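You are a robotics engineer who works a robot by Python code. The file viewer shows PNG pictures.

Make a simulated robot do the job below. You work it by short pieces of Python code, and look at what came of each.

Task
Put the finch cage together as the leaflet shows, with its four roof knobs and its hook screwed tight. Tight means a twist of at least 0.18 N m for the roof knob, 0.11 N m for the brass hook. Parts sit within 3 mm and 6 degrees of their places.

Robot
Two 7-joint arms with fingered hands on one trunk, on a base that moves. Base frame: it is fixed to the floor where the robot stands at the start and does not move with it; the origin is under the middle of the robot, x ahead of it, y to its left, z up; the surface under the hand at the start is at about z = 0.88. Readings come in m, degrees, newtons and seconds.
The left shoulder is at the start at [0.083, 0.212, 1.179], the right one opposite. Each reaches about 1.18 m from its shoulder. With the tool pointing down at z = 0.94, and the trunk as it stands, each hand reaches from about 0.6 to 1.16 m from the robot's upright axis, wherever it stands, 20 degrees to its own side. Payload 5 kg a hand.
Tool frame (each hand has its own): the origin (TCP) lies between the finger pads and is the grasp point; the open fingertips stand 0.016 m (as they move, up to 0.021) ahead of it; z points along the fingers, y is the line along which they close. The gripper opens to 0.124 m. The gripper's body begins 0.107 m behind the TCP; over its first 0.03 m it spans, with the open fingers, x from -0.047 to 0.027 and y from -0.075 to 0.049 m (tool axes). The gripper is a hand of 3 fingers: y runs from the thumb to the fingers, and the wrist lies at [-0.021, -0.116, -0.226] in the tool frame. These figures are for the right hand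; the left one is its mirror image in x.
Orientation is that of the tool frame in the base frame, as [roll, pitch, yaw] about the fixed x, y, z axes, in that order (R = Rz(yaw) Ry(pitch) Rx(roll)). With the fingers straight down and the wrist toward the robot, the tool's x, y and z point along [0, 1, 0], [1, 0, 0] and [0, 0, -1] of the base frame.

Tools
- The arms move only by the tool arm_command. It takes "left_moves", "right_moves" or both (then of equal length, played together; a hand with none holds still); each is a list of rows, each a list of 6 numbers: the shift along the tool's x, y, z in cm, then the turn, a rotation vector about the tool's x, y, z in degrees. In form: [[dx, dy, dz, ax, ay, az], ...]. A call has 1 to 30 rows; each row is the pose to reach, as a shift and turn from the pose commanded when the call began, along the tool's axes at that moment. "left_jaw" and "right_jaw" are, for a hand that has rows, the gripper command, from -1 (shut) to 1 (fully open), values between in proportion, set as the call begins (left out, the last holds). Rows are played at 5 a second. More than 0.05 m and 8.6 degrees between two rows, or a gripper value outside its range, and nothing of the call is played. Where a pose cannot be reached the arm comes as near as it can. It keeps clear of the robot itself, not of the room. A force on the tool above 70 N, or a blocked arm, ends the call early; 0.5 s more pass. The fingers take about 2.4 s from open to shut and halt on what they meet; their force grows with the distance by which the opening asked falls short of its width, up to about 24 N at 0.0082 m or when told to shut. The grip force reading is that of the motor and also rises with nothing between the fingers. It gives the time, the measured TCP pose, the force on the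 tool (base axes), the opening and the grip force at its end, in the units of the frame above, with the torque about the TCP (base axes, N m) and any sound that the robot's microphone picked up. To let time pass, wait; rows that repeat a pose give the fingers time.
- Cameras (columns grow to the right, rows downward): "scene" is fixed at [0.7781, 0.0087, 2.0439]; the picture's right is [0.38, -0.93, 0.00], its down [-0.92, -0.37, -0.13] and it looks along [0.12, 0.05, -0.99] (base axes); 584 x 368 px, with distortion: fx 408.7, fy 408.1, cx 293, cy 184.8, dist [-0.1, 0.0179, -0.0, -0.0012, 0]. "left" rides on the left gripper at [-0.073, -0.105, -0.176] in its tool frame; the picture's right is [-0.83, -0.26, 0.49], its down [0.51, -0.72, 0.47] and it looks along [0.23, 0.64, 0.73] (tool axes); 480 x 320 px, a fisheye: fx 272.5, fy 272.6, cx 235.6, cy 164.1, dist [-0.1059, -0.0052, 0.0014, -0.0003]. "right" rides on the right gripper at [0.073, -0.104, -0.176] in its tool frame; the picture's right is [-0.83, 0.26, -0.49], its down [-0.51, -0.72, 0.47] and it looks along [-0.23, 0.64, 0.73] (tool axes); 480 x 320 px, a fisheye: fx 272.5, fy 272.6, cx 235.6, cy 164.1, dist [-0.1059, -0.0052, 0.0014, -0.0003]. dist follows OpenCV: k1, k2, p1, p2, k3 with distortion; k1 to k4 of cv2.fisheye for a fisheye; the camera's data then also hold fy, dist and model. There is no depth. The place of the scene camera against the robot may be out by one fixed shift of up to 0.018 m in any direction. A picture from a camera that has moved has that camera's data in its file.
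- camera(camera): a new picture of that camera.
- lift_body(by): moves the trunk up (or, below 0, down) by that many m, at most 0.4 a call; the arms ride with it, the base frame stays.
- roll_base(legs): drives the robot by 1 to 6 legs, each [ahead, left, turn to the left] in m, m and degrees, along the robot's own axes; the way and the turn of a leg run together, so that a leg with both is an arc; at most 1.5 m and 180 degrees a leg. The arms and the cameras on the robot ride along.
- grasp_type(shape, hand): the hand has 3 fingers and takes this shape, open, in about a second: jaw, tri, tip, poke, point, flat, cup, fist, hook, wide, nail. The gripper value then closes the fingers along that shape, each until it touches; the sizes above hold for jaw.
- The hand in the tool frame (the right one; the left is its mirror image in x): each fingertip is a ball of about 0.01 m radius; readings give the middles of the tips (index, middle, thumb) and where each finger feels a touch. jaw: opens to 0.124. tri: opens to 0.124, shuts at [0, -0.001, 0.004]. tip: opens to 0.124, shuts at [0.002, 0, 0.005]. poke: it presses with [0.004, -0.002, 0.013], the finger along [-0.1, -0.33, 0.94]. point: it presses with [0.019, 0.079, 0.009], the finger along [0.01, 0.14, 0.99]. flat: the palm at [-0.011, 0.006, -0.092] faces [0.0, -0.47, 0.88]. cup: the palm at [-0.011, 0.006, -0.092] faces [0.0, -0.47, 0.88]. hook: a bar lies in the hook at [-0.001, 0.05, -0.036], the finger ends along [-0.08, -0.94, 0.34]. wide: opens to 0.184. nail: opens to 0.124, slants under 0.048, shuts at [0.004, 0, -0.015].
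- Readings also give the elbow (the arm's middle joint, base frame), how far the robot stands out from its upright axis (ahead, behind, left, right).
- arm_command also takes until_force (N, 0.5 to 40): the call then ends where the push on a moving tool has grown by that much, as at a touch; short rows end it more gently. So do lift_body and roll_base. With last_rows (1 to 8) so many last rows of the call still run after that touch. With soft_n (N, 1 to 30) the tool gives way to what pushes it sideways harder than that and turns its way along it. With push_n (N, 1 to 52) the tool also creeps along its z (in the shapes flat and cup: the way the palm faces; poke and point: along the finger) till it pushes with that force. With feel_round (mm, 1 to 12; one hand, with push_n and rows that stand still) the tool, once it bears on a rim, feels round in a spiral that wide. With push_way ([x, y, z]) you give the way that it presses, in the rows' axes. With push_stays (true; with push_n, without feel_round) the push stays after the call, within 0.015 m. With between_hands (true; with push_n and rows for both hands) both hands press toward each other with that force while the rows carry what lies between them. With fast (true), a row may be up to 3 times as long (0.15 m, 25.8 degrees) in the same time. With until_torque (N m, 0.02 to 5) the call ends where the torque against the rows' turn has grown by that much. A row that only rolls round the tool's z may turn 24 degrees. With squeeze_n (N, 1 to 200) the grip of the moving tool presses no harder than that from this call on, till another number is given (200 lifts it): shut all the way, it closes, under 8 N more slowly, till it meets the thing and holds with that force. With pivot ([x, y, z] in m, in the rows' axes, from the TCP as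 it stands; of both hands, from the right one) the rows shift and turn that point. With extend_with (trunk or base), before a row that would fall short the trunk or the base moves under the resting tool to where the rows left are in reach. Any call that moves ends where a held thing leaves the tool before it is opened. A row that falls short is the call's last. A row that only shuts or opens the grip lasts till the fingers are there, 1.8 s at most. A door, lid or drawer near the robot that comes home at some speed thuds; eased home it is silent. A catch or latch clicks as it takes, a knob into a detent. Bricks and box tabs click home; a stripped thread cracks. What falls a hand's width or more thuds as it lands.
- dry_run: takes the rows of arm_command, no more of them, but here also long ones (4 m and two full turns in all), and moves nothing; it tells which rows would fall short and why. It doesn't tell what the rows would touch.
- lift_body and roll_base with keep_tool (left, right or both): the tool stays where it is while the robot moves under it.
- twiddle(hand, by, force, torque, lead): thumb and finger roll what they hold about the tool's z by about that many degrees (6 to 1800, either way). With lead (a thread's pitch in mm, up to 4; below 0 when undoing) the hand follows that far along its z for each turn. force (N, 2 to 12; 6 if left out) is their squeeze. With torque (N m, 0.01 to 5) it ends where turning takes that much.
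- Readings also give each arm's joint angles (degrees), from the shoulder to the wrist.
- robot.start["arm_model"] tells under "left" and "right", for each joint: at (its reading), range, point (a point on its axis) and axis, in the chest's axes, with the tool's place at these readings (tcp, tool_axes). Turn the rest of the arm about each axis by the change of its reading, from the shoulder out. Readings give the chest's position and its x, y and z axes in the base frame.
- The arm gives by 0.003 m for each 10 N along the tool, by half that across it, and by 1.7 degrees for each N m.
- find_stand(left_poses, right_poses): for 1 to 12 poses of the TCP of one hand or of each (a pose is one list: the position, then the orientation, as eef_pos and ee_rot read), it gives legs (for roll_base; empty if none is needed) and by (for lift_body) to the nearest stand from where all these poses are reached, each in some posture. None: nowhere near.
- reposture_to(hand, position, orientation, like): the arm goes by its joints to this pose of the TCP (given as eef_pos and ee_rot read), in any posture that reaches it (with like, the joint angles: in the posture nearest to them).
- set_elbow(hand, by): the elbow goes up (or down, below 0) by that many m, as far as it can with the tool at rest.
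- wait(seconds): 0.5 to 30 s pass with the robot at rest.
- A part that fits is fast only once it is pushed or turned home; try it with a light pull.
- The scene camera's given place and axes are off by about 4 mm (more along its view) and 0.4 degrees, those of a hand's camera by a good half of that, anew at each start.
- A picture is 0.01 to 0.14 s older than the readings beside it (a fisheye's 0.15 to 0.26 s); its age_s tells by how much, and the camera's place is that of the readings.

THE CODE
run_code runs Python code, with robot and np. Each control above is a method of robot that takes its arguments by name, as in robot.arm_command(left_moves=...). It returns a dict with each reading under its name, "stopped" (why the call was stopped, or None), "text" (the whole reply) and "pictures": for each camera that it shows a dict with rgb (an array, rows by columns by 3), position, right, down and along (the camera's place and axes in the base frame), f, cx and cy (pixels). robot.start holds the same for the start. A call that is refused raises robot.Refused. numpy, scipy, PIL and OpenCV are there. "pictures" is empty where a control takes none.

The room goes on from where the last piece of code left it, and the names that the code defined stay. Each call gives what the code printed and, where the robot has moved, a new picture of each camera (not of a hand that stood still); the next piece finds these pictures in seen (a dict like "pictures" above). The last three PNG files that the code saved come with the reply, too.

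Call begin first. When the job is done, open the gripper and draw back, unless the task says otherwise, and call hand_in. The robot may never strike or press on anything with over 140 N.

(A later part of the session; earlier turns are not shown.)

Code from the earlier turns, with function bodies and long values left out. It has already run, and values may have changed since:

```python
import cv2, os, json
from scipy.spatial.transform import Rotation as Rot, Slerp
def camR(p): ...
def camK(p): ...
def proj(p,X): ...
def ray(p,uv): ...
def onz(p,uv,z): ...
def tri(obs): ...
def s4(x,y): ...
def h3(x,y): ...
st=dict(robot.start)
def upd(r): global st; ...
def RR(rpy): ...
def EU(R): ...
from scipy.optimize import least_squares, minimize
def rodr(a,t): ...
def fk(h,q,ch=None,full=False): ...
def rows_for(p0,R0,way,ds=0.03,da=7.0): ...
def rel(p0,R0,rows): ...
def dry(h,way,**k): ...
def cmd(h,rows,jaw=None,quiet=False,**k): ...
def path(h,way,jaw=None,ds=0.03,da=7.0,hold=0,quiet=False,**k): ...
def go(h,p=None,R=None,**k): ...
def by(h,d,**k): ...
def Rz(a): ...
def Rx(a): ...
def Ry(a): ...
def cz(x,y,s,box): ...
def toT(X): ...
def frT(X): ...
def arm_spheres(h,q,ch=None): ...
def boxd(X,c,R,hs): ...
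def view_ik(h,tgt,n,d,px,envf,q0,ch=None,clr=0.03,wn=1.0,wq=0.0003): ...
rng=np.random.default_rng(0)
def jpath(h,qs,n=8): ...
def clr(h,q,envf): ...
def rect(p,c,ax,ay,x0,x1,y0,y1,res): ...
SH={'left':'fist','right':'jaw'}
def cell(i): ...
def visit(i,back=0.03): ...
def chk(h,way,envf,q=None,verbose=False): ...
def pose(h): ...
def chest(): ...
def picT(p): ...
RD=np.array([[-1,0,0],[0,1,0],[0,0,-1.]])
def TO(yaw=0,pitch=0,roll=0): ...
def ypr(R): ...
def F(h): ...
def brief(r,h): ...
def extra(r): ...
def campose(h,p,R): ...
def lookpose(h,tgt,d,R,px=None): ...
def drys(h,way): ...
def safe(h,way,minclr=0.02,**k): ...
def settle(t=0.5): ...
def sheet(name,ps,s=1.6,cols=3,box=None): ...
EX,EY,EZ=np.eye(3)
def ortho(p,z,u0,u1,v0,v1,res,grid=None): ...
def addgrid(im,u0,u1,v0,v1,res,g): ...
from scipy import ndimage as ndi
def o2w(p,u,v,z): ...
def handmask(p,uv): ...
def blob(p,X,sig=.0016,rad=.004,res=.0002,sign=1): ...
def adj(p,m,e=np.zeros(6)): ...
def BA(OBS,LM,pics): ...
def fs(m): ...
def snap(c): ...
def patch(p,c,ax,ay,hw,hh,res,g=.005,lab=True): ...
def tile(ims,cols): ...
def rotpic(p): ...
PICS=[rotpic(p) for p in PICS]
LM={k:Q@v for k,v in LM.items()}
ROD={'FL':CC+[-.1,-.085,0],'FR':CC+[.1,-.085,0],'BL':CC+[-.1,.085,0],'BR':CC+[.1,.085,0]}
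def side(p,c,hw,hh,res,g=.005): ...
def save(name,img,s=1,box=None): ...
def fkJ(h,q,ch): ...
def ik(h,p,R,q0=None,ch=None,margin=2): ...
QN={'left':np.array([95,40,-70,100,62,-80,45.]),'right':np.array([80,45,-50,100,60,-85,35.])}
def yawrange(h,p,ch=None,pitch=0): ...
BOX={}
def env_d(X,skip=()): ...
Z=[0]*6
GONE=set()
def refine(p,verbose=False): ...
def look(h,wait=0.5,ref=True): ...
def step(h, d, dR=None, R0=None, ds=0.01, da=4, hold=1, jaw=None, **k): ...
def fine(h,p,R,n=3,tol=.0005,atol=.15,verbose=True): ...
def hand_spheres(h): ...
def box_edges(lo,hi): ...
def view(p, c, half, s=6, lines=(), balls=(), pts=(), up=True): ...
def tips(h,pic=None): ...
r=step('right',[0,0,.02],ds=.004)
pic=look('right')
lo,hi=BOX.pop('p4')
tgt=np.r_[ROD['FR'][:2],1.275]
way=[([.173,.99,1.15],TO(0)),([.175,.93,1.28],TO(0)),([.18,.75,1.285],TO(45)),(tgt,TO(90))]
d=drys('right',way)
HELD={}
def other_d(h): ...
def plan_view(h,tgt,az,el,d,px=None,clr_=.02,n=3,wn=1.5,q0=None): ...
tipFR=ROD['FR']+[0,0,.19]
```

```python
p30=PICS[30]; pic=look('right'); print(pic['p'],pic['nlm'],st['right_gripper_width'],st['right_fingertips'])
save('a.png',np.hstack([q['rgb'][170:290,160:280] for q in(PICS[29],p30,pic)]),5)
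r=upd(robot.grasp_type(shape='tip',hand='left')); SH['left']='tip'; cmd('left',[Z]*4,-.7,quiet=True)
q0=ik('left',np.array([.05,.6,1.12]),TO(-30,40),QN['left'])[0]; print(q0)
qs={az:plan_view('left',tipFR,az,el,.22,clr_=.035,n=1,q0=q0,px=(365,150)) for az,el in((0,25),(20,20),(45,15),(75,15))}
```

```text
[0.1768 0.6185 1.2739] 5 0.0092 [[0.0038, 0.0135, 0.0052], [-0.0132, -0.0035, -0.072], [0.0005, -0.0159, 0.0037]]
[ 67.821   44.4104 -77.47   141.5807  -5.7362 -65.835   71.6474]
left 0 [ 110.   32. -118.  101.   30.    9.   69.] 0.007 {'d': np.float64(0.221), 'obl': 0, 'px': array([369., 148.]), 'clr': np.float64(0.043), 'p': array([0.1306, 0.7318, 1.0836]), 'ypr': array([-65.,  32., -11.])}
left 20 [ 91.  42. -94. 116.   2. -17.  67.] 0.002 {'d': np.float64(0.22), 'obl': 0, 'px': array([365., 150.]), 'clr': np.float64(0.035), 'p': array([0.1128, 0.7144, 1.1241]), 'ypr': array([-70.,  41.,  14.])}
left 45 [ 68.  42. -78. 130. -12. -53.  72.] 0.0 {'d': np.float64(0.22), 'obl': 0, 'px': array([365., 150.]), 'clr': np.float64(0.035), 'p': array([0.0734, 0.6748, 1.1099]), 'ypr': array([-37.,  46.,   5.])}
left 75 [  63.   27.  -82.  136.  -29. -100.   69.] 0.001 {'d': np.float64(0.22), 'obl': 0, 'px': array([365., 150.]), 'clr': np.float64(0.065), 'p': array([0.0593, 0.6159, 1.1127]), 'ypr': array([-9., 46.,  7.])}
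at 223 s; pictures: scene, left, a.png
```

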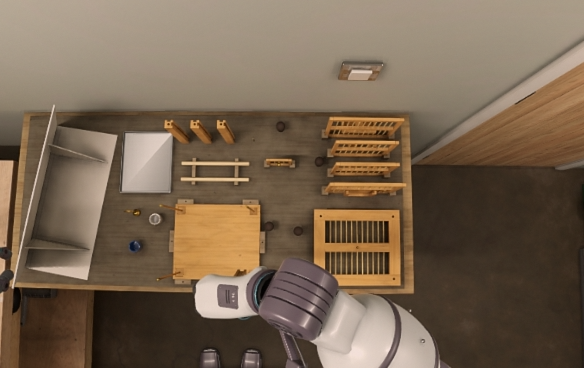

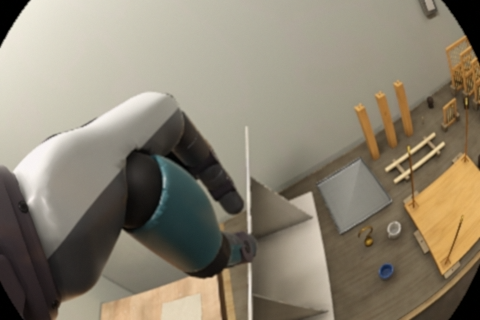

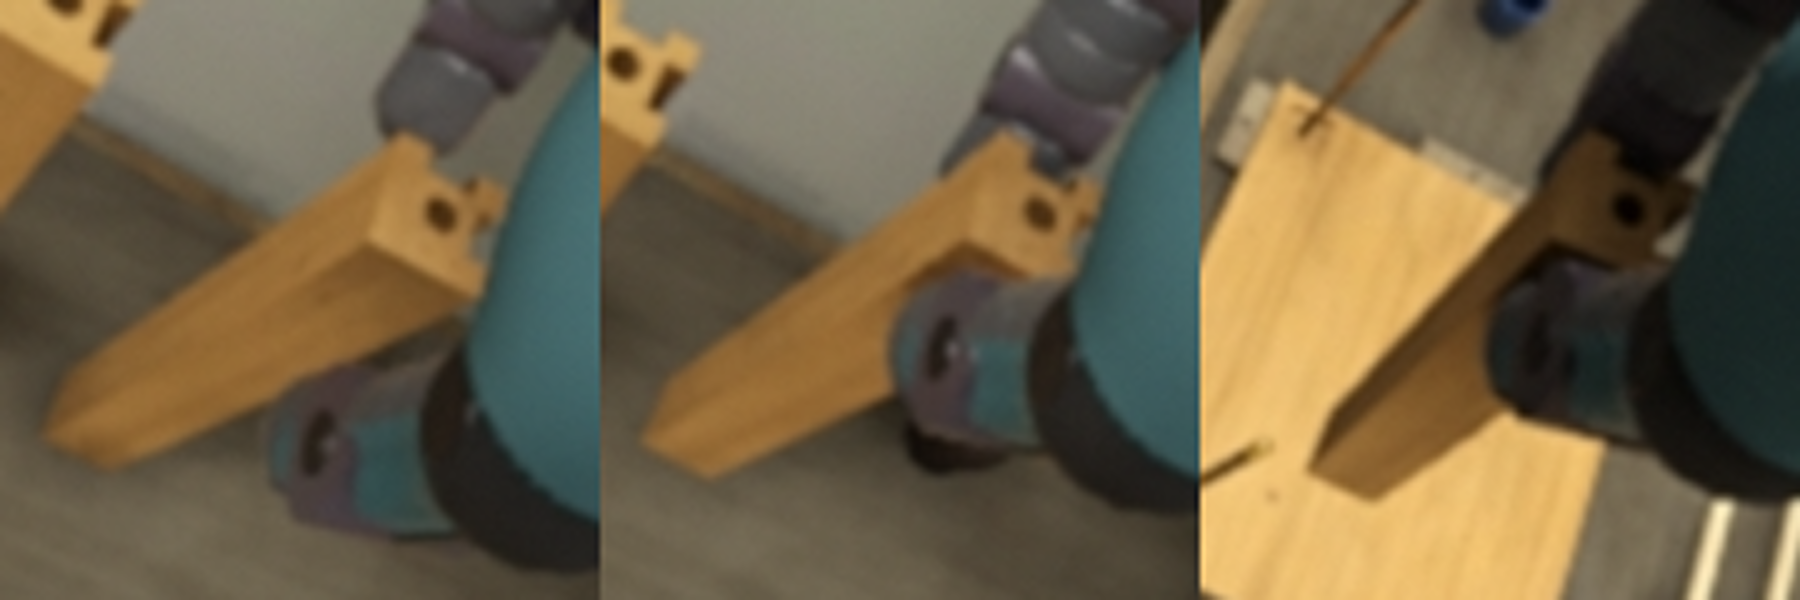

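```python
def safe(h,way,minclr=0.02,**k):
    way=[(np.array(a,float),b) for a,b in way]; envf=other_d(h)
    m,em,q=chk(h,way,envf)
    if m[0]<minclr: print('NOT SAFE',m,em,q); return None
    d=drys(h,way)
    if 'every row' not in d[0]: print('DRY',d); return None
    r=path(h,way,**k); c=clr(h,st[h+'_joint angles'],envf)
    if not k.get('quiet') or c[0]<minclr: print('   clr plan',m,'now',c,'q',st[h+'_joint angles'])
    return r
pv,Rv=fk('left',qs[45])
r=safe('left',[([-.15,.62,1.25],TO(-20,30)),(pv+[-.03,-.02,.06],Rv),(pv,Rv)])
a=look('left'); b=look('right',0)
save('a.png',a['rgb'],3)
```

```text
DRY ['left hand would fall short: row 1, 2 (row 1: joint 4 at its end (1 is at the shoulder); short by 0.018 m and 4.0 degrees; another posture of the arm reaches the last pose; with extend_with the robot looks for a place from which the rows are in reach)', 'left fingertips at the last pose, as now bent (base frame): [[0.672, 0.17, 1.12], [0.617, 0.196, 1.146], [0.645, 0.18, 1.092]]']
at 224 s; pictures: scene, a.png
```

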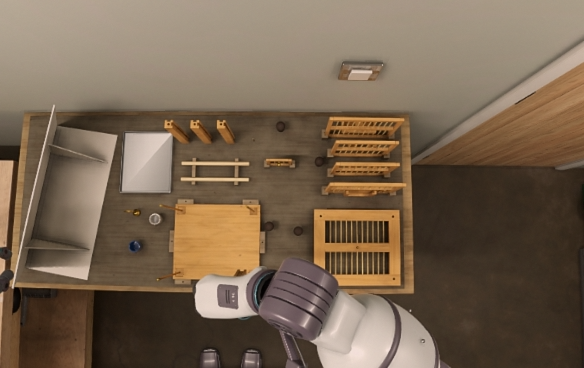

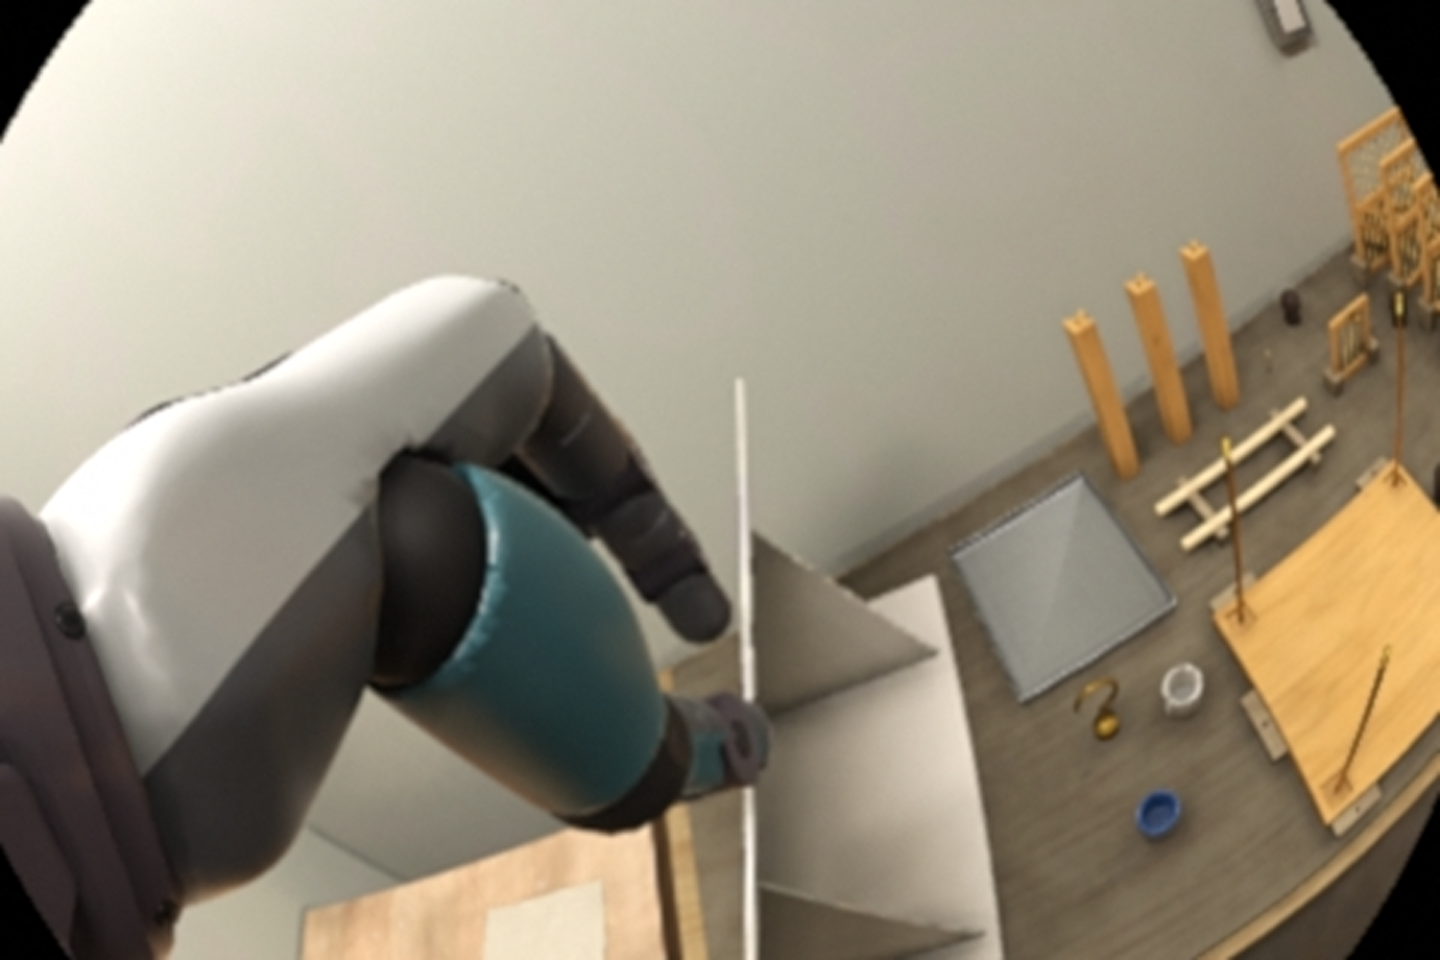

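```python
r=safe('left',[([-.15,.68,1.25],TO(-25,20)),(pv+[-.03,.01,.06],TO(-40,38)),(pv,Rv)])
a=look('left'); b=look('right',0)
save('a.png',a['rgb'],3)
```

```text
t=226.9 stop=None l p=[0.0735 0.6752 1.1116] ypr=[-37.39  45.47   5.42] F=[ 0.6 -0.1  1.4] T=[-0.05 -0.    0.  ] w=0.0191 g=0.0 right_touch: [[0.0013, 0.0091, 0.0038], -, [0.0015, -0.0078, 0.0049]]
   clr plan (np.float64(0.035), 8) now (np.float64(0.034), 8) q [75.3, 42.9, -85.2, 130.2, -13.7, -53.7, 78.1]
at 227 s; pictures: scene, left, a.png
```

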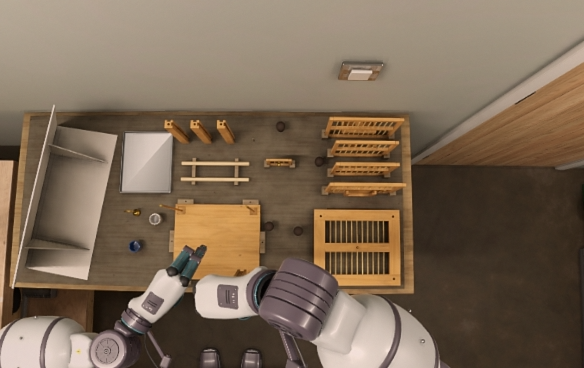

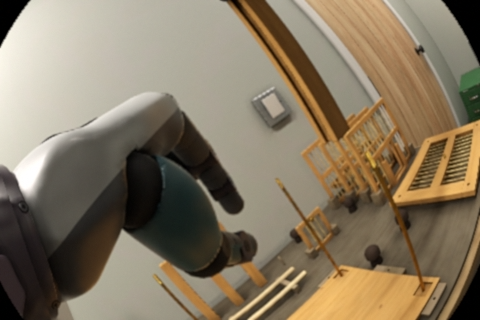

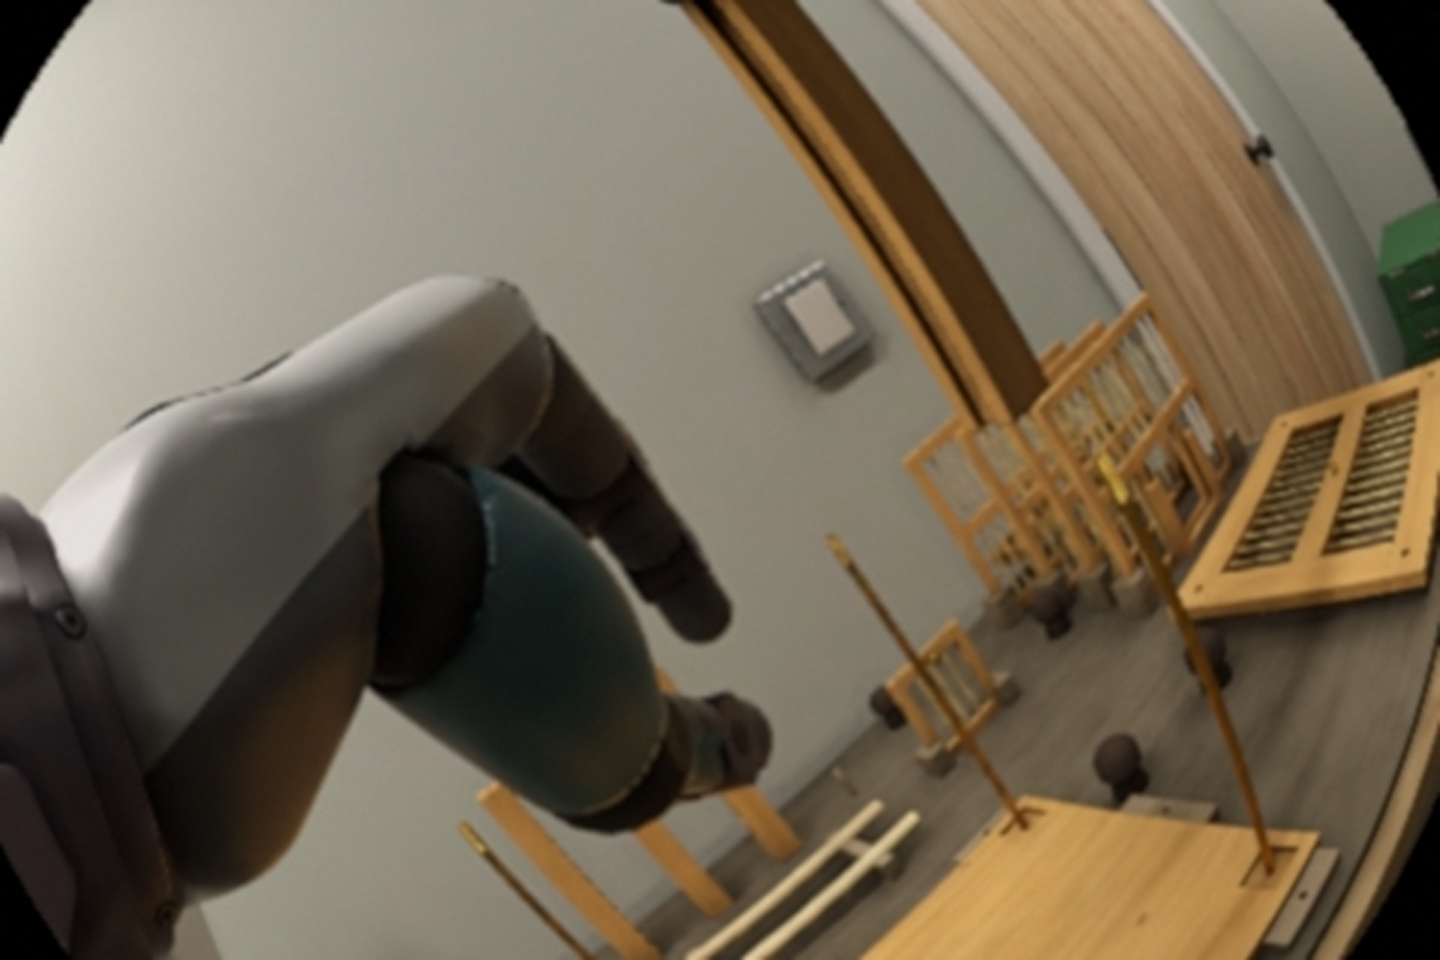

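```python
HM={'left':np.array([(0,150),(60,125),(150,85),(185,100),(200,130),(228,170),(248,205),(245,222),(262,238),(258,262),(235,272),(200,285),(130,250),(110,250),(70,320),(0,320)],np.float32)}
HM['right']=HM['left']*[-1,1]+[471,0]; HM['right']=HM['right'].astype(np.float32); HM['right'][[0,-1],0]=480
def masked(p,uv,hm=None):
    H,W=p['rgb'].shape[:2]; m=(uv[:,0]<4)|(uv[:,0]>W-5)|(uv[:,1]<4)|(uv[:,1]>H-5)
    if p['cam']!='scene':
        m|=np.hypot(uv[:,0]-p['cx'],uv[:,1]-p['cy'])>250
        poly=p.get('mask',HM[p['cam']])
        m|=np.array([cv2.pointPolygonTest(poly,(float(x),float(y)),False)>=0 for x,y in uv])
    return m
def model_pts(boxes,sp=.004):
    P_,T_,N1,N2=[],[],[],[]
    for lo,hi in boxes:
        lo=np.array(lo,float);hi=np.array(hi,float)
        for ax in range(3):
            b,c=[i for i in range(3) if i!=ax]; L=hi[ax]-lo[ax]
            if L<.006: continue
            ts=np.linspace(lo[ax]+.0025,hi[ax]-.0025,max(2,int(L/(sp if L>.03 else .002))))
            for sb in(0,1):
                for sc in(0,1):
                    for t in ts:
                        x=np.zeros(3); x[ax]=t; x[b]=(lo,hi)[sb][b]; x[c]=(lo,hi)[sc][c]
                        n1=np.eye(3)[b]*(2*sb-1); n2=np.eye(3)[c]*(2*sc-1)
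                        ins=lambda y:any(np.all(y>=np.array(l)-1e-6) and np.all(y<=np.array(h_)+1e-6) for l,h_ in boxes)
                        if ins(x+.0003*(n1-n2)) or ins(x+.0003*(n2-n1)): continue
                        P_.append(x);T_.append(np.eye(3)[ax]);N1.append(n1);N2.append(n2)
    return dict(P=np.array(P_),T=np.array(T_),N1=np.array(N1),N2=np.array(N2),boxes=boxes)
def rayhit(O,X,boxes):
    D=X-O; hit=np.zeros(len(X),bool)
    for lo,hi in boxes:
        with np.errstate(all='ignore'):
            t1=(np.array(lo)+1e-4-O)/D; t2=(np.array(hi)-1e-4-O)/D
        tn=np.minimum(t1,t2).max(1); tf=np.maximum(t1,t2).min(1); hit|=(tn<tf)&(tn<.999)&(tf>0)
    return hit
def vis(p,m,t,R,occ=()):
    O=R.T@(p['position']-t); V=O-m['P']; V/=np.linalg.norm(V,axis=1)[:,None]
    f1=(V*m['N1']).sum(1); f2=(V*m['N2']).sum(1)
    ok=((f1>0)|(f2>0))&~rayhit(O,m['P'],m['boxes']); X=m['P']@R.T+t
    if occ: ok&=~rayhit(p['position'],X,occ)
    ok&=~masked(p,proj(p,X)); ok&=np.minimum(np.abs(f1),np.abs(f2))>.0
    return ok,(f1>0)&(f2>0)
def lin(p):
    if 'lin' not in p: p['lin']=ndi.gaussian_filter(p['rgb'].astype(float),(.5,.5,0))
    return p['lin']
def efit(views,m,t,R,pts=(),rngs=(3,2,1.5,1.2),occ=(),prior=(10,5),verbose=True,minG=2.5):
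    # views: list of (pic, (p,R) of the frame that the object is fixed in, or None for the world)
    t=np.array(t,float); t0,R0_=t.copy(),R.copy(); x=np.zeros(6); c=m['P'].mean(0)
    def W(x,fr):
        Rn=Rot.from_rotvec(np.radians(x[3:])).as_matrix()@R0_; tn=t0+R0_@c+x[:3]/1000-Rn@c
        return (tn,Rn) if fr is None else (fr[0]+fr[1]@tn,fr[1]@Rn)
    pw=np.array([prior[0]]*3+[prior[1]]*3) if len(prior)==2 else np.array(prior)
    def fp(x): return np.concatenate([proj(views[i][0],W(x,views[i][1])[1]@np.array(X)+W(x,views[i][1])[0])-uv for i,X,uv in pts]+[np.zeros(0)])
    if len(pts): x=least_squares(lambda x:np.r_[fp(x)/.5,x/pw],x).x
    S=None;mt=[]
    for rg in rngs:
        mt=[]
        for p,fr in views:
            tw,Rw=W(x,fr); ok,inner=vis(p,m,tw,Rw,occ); Xo=m['P'][ok]
            if not len(Xo): mt.append((Xo,np.zeros((0,2)),np.zeros((0,2)),np.zeros(0))); continue
            X=Xo@Rw.T+tw; uv=proj(p,X); d=proj(p,X+.001*m['T'][ok]@Rw.T)-uv; d/=np.linalg.norm(d,axis=1)[:,None]; n=d[:,::-1]*[1,-1]
            ss=np.arange(-rg-.5,rg+.51,.1); I=0
            for k in(-1,0,1):
                g=uv[:,None]+ss[None,:,None]*n[:,None]+k*d[:,None]
                I=I+np.stack([ndi.map_coordinates(lin(p)[...,ch],[g[...,1],g[...,0]],order=3,mode='nearest') for ch in range(3)],-1)/3
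            G=np.linalg.norm(I[:,10:]-I[:,:-10],axis=2); s2=ss[5:-5]; j=G.argmax(1); gm=G.max(1)
            good=(j>0)&(j<len(s2)-1)&(gm>minG*1.7)
            mt.append((Xo[good],(uv+s2[j][:,None]*n)[good],n[good],np.clip(gm[good]/20,.3,1)))
        def f(x):
            r=[x/pw]
            for (p,fr),(Xo,u,n,w) in zip(views,mt):
                tw,Rw=W(x,fr)
                if len(Xo): r.append(((proj(p,Xo@Rw.T+tw)-u)*n).sum(1)*w/.3)
            return np.concatenate(r)
        S=least_squares(f,x,loss='cauchy',f_scale=1.5); x=S.x
    if verbose and S is not None: print('efit n',[len(a[0]) for a in mt],'med px',round(np.median(np.abs(S.fun[6:]))*.3,2),'d',x.round(2),'sd',np.sqrt(np.diag(np.linalg.pinv(S.jac.T@S.jac))).round(2))
    return W(x,None)
def mlines(m,t,R,p=None,col=(0,255,255)):
    L=[]
    if p is None:
        for lo,hi in m['boxes']: L+=[(R@a+t,R@b+t,col) for a,b in box_edges(lo,hi)]
        return L
    ok,_=vis(p,m,t,R); return [(R@(a-.0005*d)+t,R@(a+.0005*d)+t,col) for a,d in zip(m['P'][ok],m['T'][ok])]
MP=model_pts([([-.01,-.01,0],[.01,.01,.17])])
fr=(b['p'],b['R']); tH=np.array([0,0,.159]); RH=RD.T
oc=lambda x,y:cz(x-1200,y,5,(160,170))
pts=[(0,[-.01,.01,0],h3(1012,421)),(0,[.01,.01,0],h3(972,427)),(0,[-.01,-.01,0],h3(1048,388)),(1,[-.01,-.01,0],oc(1310,468)),(1,[.01,-.01,0],oc(1375,500)),(1,[-.01,.01,0],oc(1335,410)),(1,[0,0,.17],oc(1630,208))]
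tH,RH=efit([(a,fr),(b,fr)],MP,tH,RH,pts,prior=(20,10)); tw,Rw=fr[0]+fr[1]@tH,fr[1]@RH
print(tH,tw,Rot.from_matrix(Rw).as_euler('ZXY',degrees=True),a['nlm'],b['nlm'])
save('a.png',tile([view(a,tw+[0,0,.06],(.04,.1),3.5,mlines(MP,tw,Rw,a)),view(b,tw+[0,0,.1],(.03,.05),8,mlines(MP,tw,Rw,b))],2))
```

```text
efit n [118, 100] med px 0.2 d [-8.14  1.76 -0.16 -0.57 -6.79 -0.24] sd [0.05 0.06 0.14 0.06 0.05 0.21]
[-0.0182  0.0026  0.1582] [0.1743 0.6358 1.115 ] [90.1217  0.4523 -6.5437] 7 4
at 227 s; pictures: a.png
```

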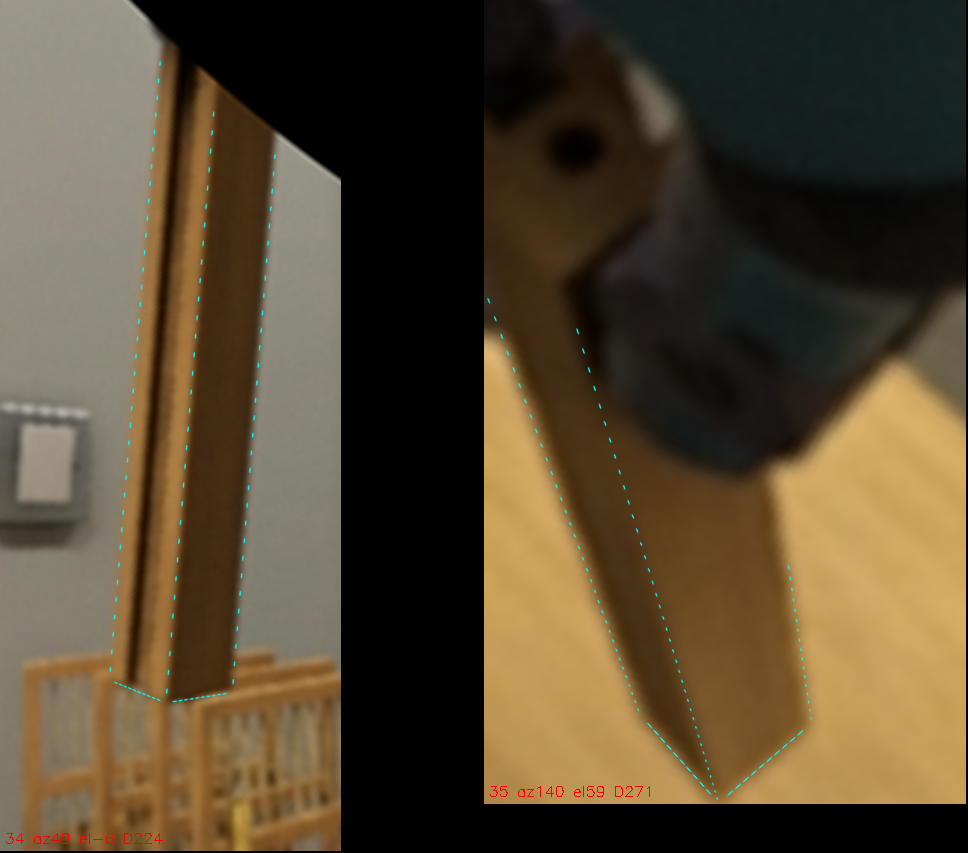

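```python
def toolfor(tH,RH,t,R): Rt=R@RH.T; return np.array(t)-Rt@tH,Rt
def eul(R): return Rot.from_matrix(R).as_euler('ZXY',degrees=True).round(2)
ZTIP=1.0925
def rodlines(k,z0=1.06): 
    X=ROD[k]; return [(np.r_[X[:2],z0],np.r_[X[:2],ZTIP],(255,0,0))]
def post_measure(h,k,show=True,prior=(5,3)):
    global tH,RH,tw,Rw,a,b,fr
    o='left' if h=='right' else 'right'
    a=look(o); b=look(h,0); fr=(b['p'],b['R'])
    tH,RH=efit([(a,fr),(b,fr)],MP,tH,RH,prior=prior); tw,Rw=fr[0]+fr[1]@tH,fr[1]@RH
    print('tH',tH,'foot-rod',((tw-np.r_[ROD[k][:2],ZTIP])*1000).round(2),eul(Rw),'lm',a['nlm'],b['nlm'])
    ax=[(tw,tw+.02*Rw[:,2],(255,255,0))]
    if show: save('a.png',tile([view(a,tw,(.022,.03),10,mlines(MP,tw,Rw,a)+rodlines(k)+ax),view(b,tw,(.035,.05),10,mlines(MP,tw,Rw,b)+rodlines(k,.905))],2))
p,R=toolfor(tH,RH,np.r_[ROD['FR'][:2],ZTIP+.012],Rz(90)); print(p,ypr(R))
go('right',p,R,ds=.005,da=1.5); post_measure('right','FR',False)
p,R=toolfor(tH,RH,np.r_[ROD['FR'][:2],ZTIP+.004],Rz(90)); step('right',p-b['p'],R@b['R'].T,b['R'],ds=.003); post_measure('right','FR')
```

```text
[0.1793 0.618  1.2638] [89.8  -0.58  6.79]
t=228.9 stop=None r p=[0.1789 0.6159 1.2642] ypr=[89.85 -0.6   6.5 ] F=[-0.1 -0.1 -0.9] T=[0.01 0.04 0.03] w=0.0091 g=7.0 right_touch: [[0.0011, 0.0096, 0.005], -, [0.0007, -0.0089, 0.0038]]
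efit n [120, 95] med px 0.18 d [-0.91 -0.03  1.06 -0.   -0.67 -0.07] sd [0.05 0.05 0.09 0.07 0.05 0.19]
tH [-0.0201  0.0026  0.1592] foot-rod [-0.86  1.04 10.9 ] [90.14 -0.02 -0.93] lm 7 3
t=230.4 stop=None r p=[0.1813 0.6181 1.2578] ypr=[89.37 -0.69  7.6 ] F=[-0.2  0.4 -0.7] T=[-0.   -0.01 -0.02] w=0.0092 g=7.3 right_touch: [[0.0007, 0.0099, 0.0045], -, [0.0002, -0.0074, 0.0041]]
efit n [119, 87] med px 0.11 d [-1.66 -2.39  0.18  2.64 -0.8  -1.75] sd [0.05 0.05 0.09 0.07 0.05 0.21]
tH [-0.0229 -0.0033  0.1592] foot-rod [5.78 1.92 4.48] [91.75 -2.42 -0.67] lm 7 1
at 231 s; pictures: scene, right, a.png
```

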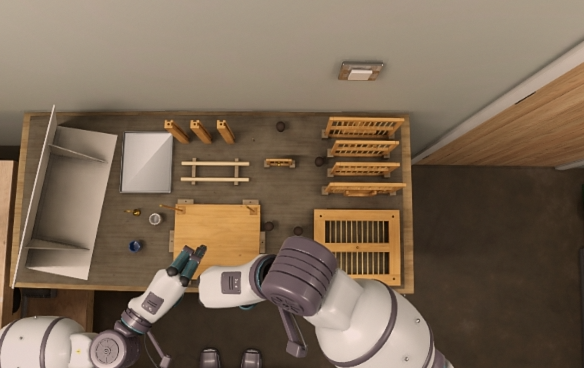

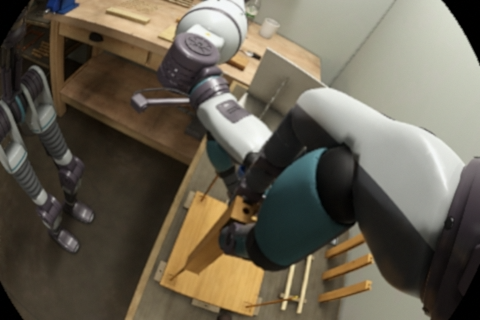

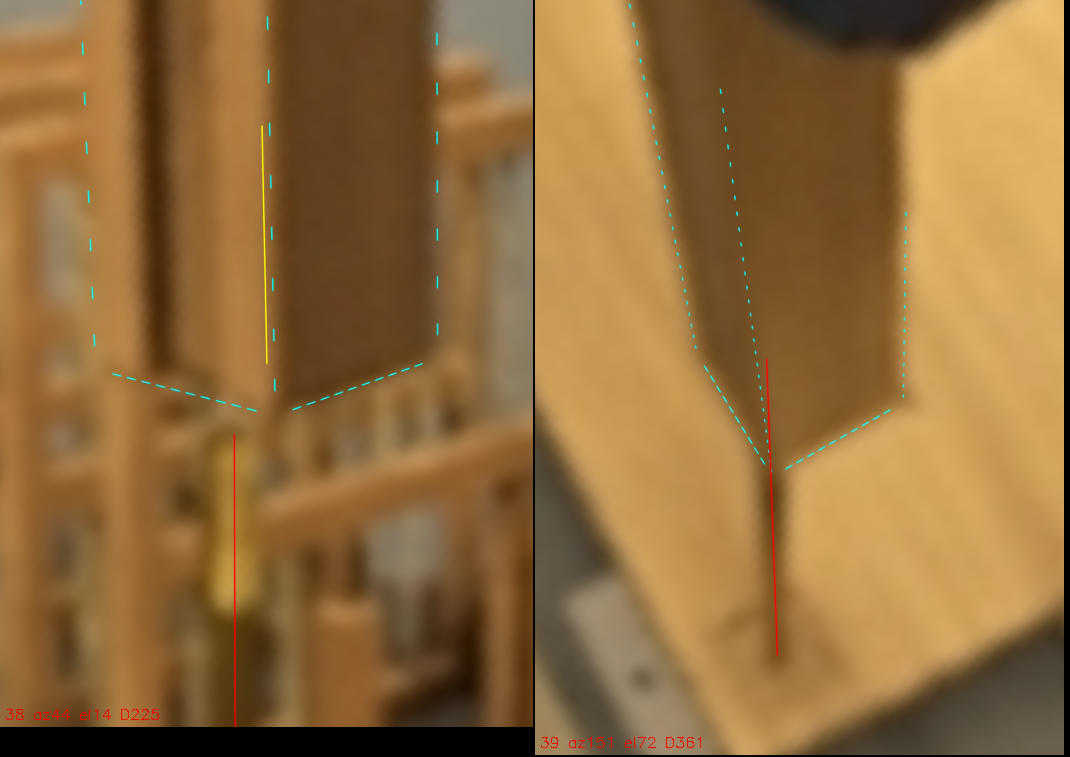

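```python
for i in range(4):
    settle(1.0); post_measure('right','FR',False); print(st['right_gripper_width'],st['right_grip_force'],st['right_fingertips'])
```

```text
efit n [121, 87] med px 0.12 d [ 0.72  0.7  -0.23 -1.07  0.31  1.04] sd [0.05 0.05 0.09 0.07 0.05 0.21]
tH [-0.0217 -0.0013  0.159 ] foot-rod [3.65 0.69 4.63] [90.61 -1.49 -0.39] lm 6 2
0.0098 6.9 [[0.0032, 0.0144, 0.0038], [-0.0132, -0.0035, -0.072], [0.0006, -0.0158, 0.0035]]
efit n [121, 87] med px 0.1 d [ 0.01  0.    0.01 -0.04  0.01  0.03] sd [0.05 0.05 0.08 0.07 0.05 0.2 ]
tH [-0.0217 -0.0012  0.159 ] foot-rod [3.63 0.7  4.62] [90.57 -1.46 -0.39] lm 7 2
0.0098 7.2 [[0.0032, 0.0144, 0.0038], [-0.0132, -0.0035, -0.072], [0.0006, -0.0158, 0.0035]]
efit n [121, 86] med px 0.12 d [-0.04  0.    0.02 -0.01  0.03 -0.04] sd [0.05 0.05 0.08 0.07 0.05 0.21]
tH [-0.0217 -0.0012  0.1591] foot-rod [3.58 0.63 4.61] [90.62 -1.44 -0.36] lm 7 2
0.0098 7.3 [[0.0032, 0.0144, 0.0038], [-0.0132, -0.0035, -0.072], [0.0006, -0.0158, 0.0035]]
efit n [121, 87] med px 0.11 d [ 0.04 -0.   -0.04  0.01 -0.02  0.05] sd [0.05 0.05 0.09 0.07 0.05 0.21]
tH [-0.0217 -0.0012  0.159 ] foot-rod [3.58 0.61 4.65] [90.57 -1.46 -0.37] lm 7 2
0.0098 7.4 [[0.0032, 0.0144, 0.0038], [-0.0132, -0.0035, -0.072], [0.0006, -0.0158, 0.0035]]
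at 237 s; pictures: scene
```

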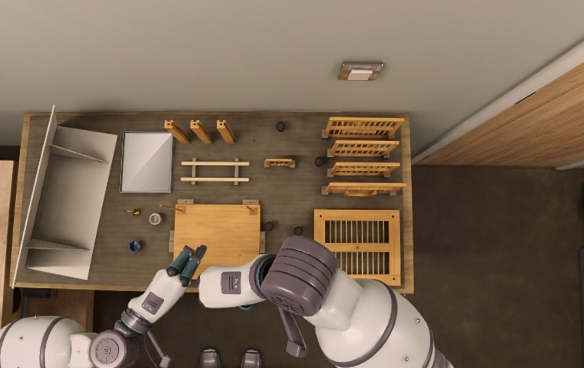

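```python
def post_align(h,k,yaw,gap=.003,n=4,tol=.00035):
    for i in range(n):
        t=np.r_[ROD[k][:2],ZTIP+gap]; e=tw-t; ang=np.degrees(Rot.from_matrix(Rw@Rz(yaw).T).as_rotvec())
        if np.linalg.norm(e[:2])<tol and abs(e[2])<.001 and np.abs(ang).max()<.6: return True
        p,R=toolfor(tH,RH,t,Rz(yaw) if np.abs(ang).max()>.4 else Rw)
        r=step(h,p-b['p'],R@b['R'].T,b['R'],ds=.003,da=1,quiet=True); settle(.5); post_measure(h,k,False)
    return False
print(post_align('right','FR',90)); post_measure('right','FR')
```

```text
efit n [125, 93] med px 0.12 d [ 0.04 -0.13 -0.27  0.03 -0.07  0.16] sd [0.05 0.05 0.11 0.06 0.05 0.21]
tH [-0.0218 -0.0014  0.1587] foot-rod [0.62 0.37 2.7 ] [89.89 -0.21  0.09] lm 6 2
efit n [124, 91] med px 0.11 d [-0.05  0.11 -0.07  0.02  0.    0.01] sd [0.05 0.05 0.1  0.06 0.05 0.2 ]
tH [-0.0218 -0.0014  0.1587] foot-rod [0.62 0.45 2.73] [89.89 -0.23  0.09] lm 7 3
efit n [121, 96] med px 0.15 d [ 0.    0.09 -0.09 -0.02 -0.05  0.15] sd [0.05 0.05 0.1  0.06 0.05 0.21]
tH [-0.0219 -0.0013  0.1586] foot-rod [-0.39 -0.56  3.3 ] [89.73 -0.27  0.01] lm 7 3
efit n [120, 87] med px 0.15 d [ 0.17 -0.61 -0.06 -0.08  0.03 -0.17] sd [0.05 0.05 0.12 0.06 0.05 0.2 ]
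tH [-0.0217 -0.0017  0.1585] foot-rod [-0.32  0.53  4.19] [89.83 -0.19  0.06] lm 7 3
False
efit n [120, 91] med px 0.19 d [-0.14  0.04  0.93  0.   -0.02 -0.06] sd [0.05 0.05 0.11 0.07 0.05 0.21]
tH [-0.0218 -0.0017  0.1594] foot-rod [-0.34  0.61  3.27] [89.89 -0.19  0.04] lm 7 3
at 244 s; pictures: scene, a.png
```

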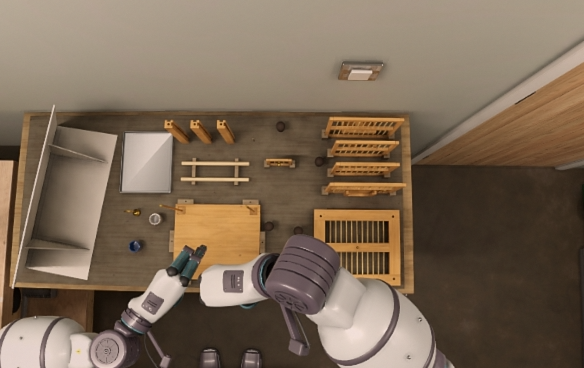

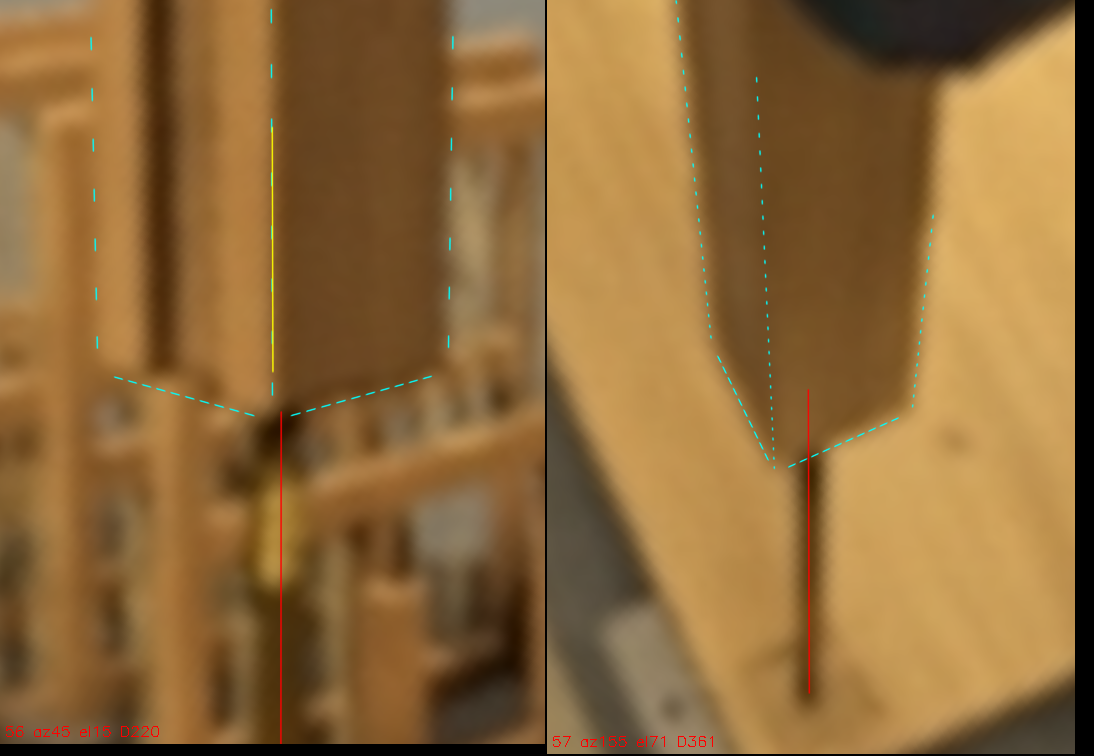

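```python
step('right',[.00025,-.00045,0],quiet=True)
r=step('right',[0,0,-.009],ds=.001,until_force=2); post_measure('right','FR')
```

```text
t=246.7 stop=None r p=[0.1798 0.6173 1.2472] ypr=[88.9   0.59  8.1 ] F=[-0.3  0.1 -0.9] T=[-0.01  0.01  0.03] w=0.0098 g=7.7 right_touch: [[0.0004, 0.009, 0.0039], -, [0.0002, -0.0072, 0.0035]]
efit n [124, 89] med px 0.11 d [ 0.15  0.13 -1.64  0.06 -0.01  0.21] sd [0.06 0.05 0.15 0.06 0.05 0.21]
tH [-0.0217 -0.0017  0.1578] foot-rod [ 0.33 -0.02 -5.22] [89.72 -0.23  0.02] lm 7 3
at 247 s; pictures: scene, right, a.png
```

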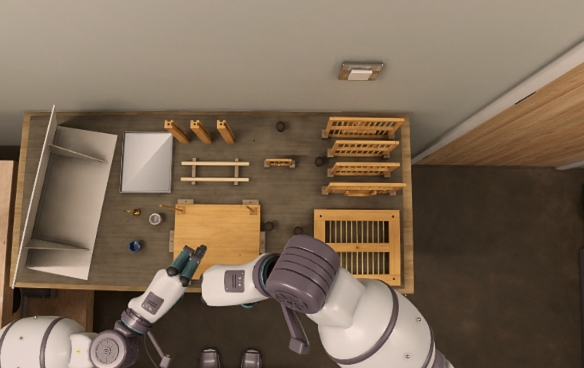

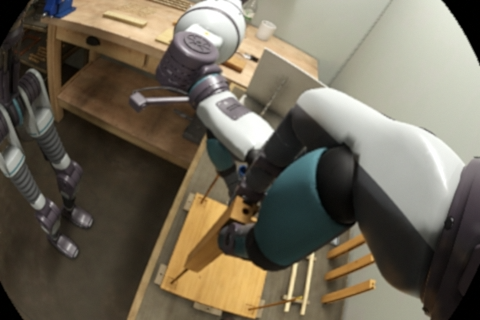

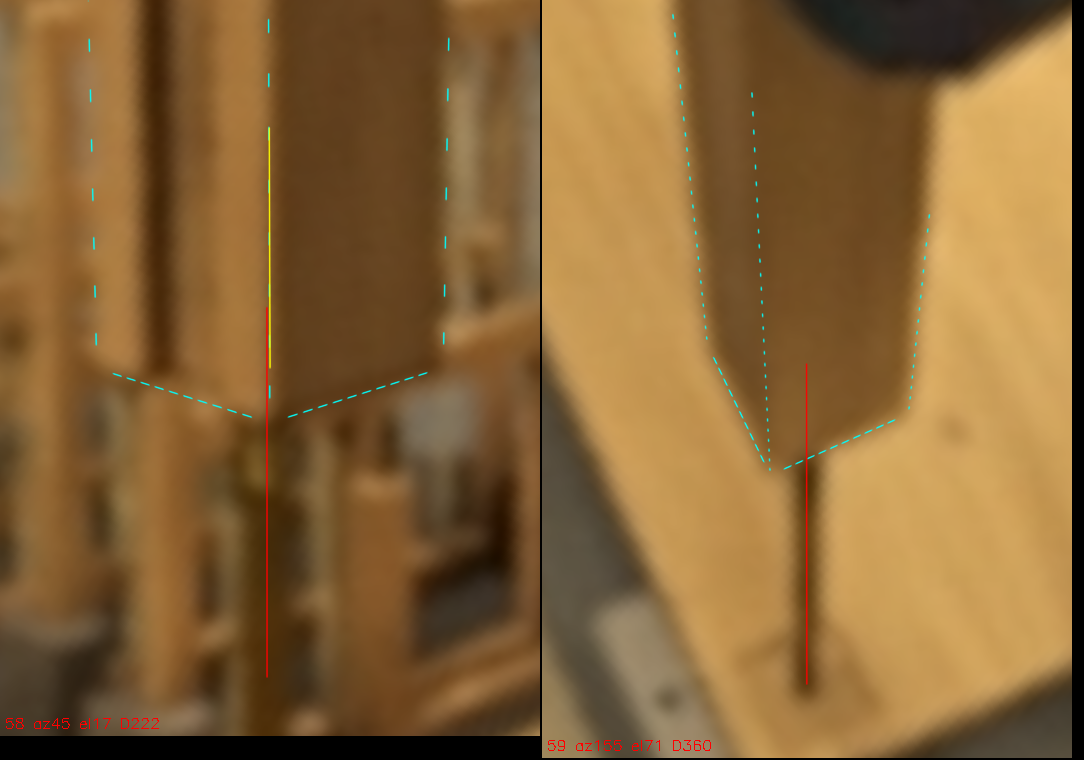

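```python
safe('left',[([.03,.64,1.10],TO(-38,25))],quiet=True,minclr=.01)
for i in range(3):
    r=step('right',[0,0,-.058],ds=.004,until_force=2.5)
    if r['stopped']: break
    post_measure('right','FR',False)
    e=np.r_[ROD['FR'][:2],0]-(tw+Rw@[0,0,.16]); print('top err',e[:2]*1000)
save('a.png',tile([view(a,tw,(.03,.03),10,mlines(MP,tw,Rw,a)),view(b,tw,(.03,.04),10,mlines(MP,tw,Rw,b))],2))
```

```text
t=252.4 stop=None r p=[0.1789 0.6168 1.1893] ypr=[88.9   0.59  8.1 ] F=[-0.9  0.  -0.6] T=[-0.01  0.01  0.  ] w=0.0098 g=7.2 right_touch: [[0.001, 0.009, 0.0036], -, [-0.0003, -0.0082, 0.004]]
efit n [160, 87] med px 0.18 d [ 0.04  0.05 -1.66  0.16 -0.13 -0.32] sd [0.05 0.07 0.12 0.08 0.06 0.27]
tH [-0.0219 -0.0018  0.1561] foot-rod [ -0.03   0.11 -61.64] [90.03 -0.38 -0.14] lm 7 3
top err [1.0923 0.2719]
t=256.6 stop=None r p=[0.1804 0.6172 1.1313] ypr=[88.9   0.59  8.1 ] F=[-0.4 -0.3 -0.6] T=[-0.01  0.01  0.02] w=0.0098 g=7.7 right_touch: [[0.0009, 0.0094, 0.0048], -, [-0.0002, -0.0081, 0.0037]]
efit n [159, 90] med px 0.16 d [-0.33  0.05  2.12 -0.04 -0.14  0.51] sd [0.05 0.07 0.09 0.08 0.05 0.26]
tH [-0.0224 -0.0018  0.1582] foot-rod [   0.43    0.64 -121.7 ] [89.56 -0.41 -0.26] lm 7 3
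top err [0.7245 0.0865]
t=260.5 stop=None r p=[0.1802 0.6184 1.0731] ypr=[88.9   0.59  8.1 ] F=[-0.5  0.6 -1.1] T=[-0.02  0.06 -0.02] w=0.0098 g=7.4 right_touch: [[0.0013, 0.009, 0.0036], -, [0.0012, -0.0078, 0.004]]
efit n [156, 90] med px 0.11 d [ 0.31 -0.25  0.16 -0.13  0.23  0.04] sd [0.06 0.07 0.17 0.08 0.06 0.27]
tH [-0.0217 -0.0019  0.1584] foot-rod [   0.69    0.43 -179.64] [89.43 -0.27  0.04] lm 7 3
top err [ 0.0685 -0.5486]
at 261 s; pictures: scene, right, left, a.png
```

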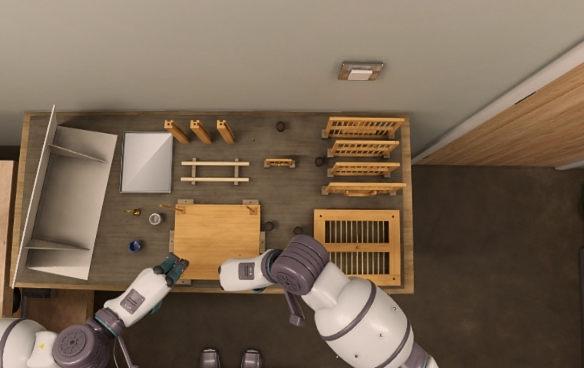

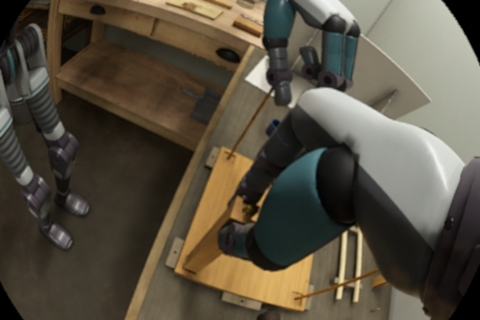

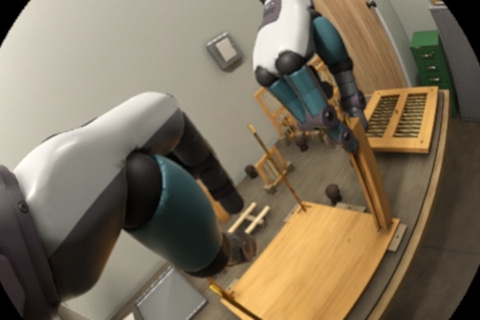

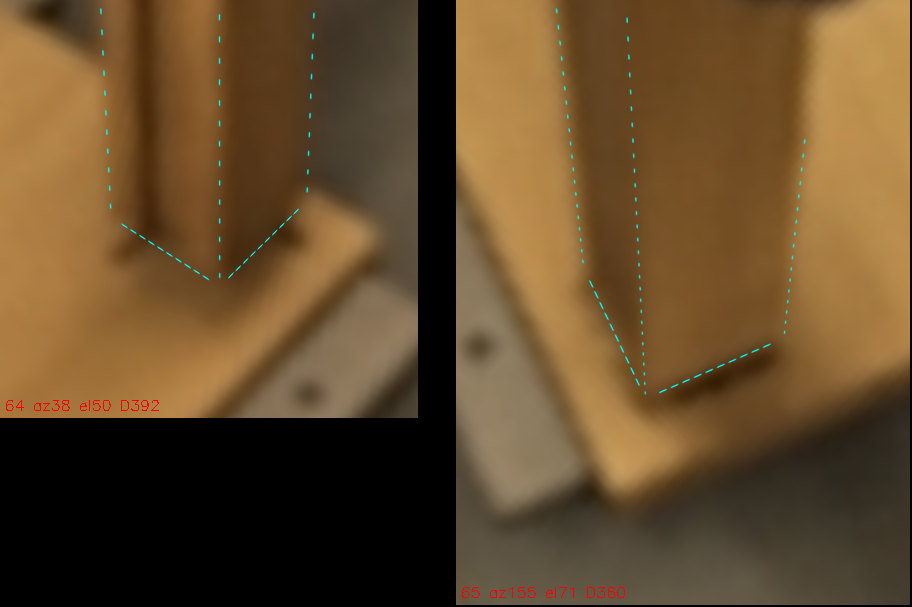

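```python
step('right',[-.0005,-.0003,0],Rz(.4),quiet=True)
r=step('right',[0,0,-.016],ds=.001,until_force=2.5); post_measure('right','FR',False); print(b['p'],st['right_mean force'],tw)
save('a.png',tile([view(a,tw,(.03,.03),10,mlines(MP,tw,Rw,a)),view(b,tw,(.03,.04),10,mlines(MP,tw,Rw,b)),view(a,tw+[0,0,.17],(.03,.03),7,mlines(MP,tw,Rw,a)+rodlines('FR'))],3))
```

```text
t=264.2 stop=stopped in row 12 (right hand): the force on the tool changed by as much as was asked; the commanded pose now lies on the row's line, as far along as the tool got r p=[0.1787 0.6186 1.0646] ypr=[89.38  0.69  8.  ] F=[-0.2  0.9  0.1] T=[-0.02 -0.02  0.  ] w=0.0109 g=9.7 right_touch: [[0.0016, 0.0088, 0.0031], -, [-0.0005, -0.0078, 0.0041]] | stopped in row 12 (right hand): the force on the tool changed by as much as was asked; the commanded pose now lies on the row's line, as far along as the tool got
efit n [163, 89] med px 0.13 d [-0.1  -0.11 -0.35 -0.22 -0.05 -1.54] sd [0.05 0.08 0.14 0.09 0.05 0.27]
tH [-0.0219 -0.0013  0.1581] foot-rod [  -0.78    0.01 -188.06] [91.48  0.16 -0.1 ] lm 7 2
[0.178  0.6178 1.064 ] [0.0, -0.3, 0.75] [0.1775 0.6173 0.9044]
at 265 s; pictures: scene, right, a.png
```

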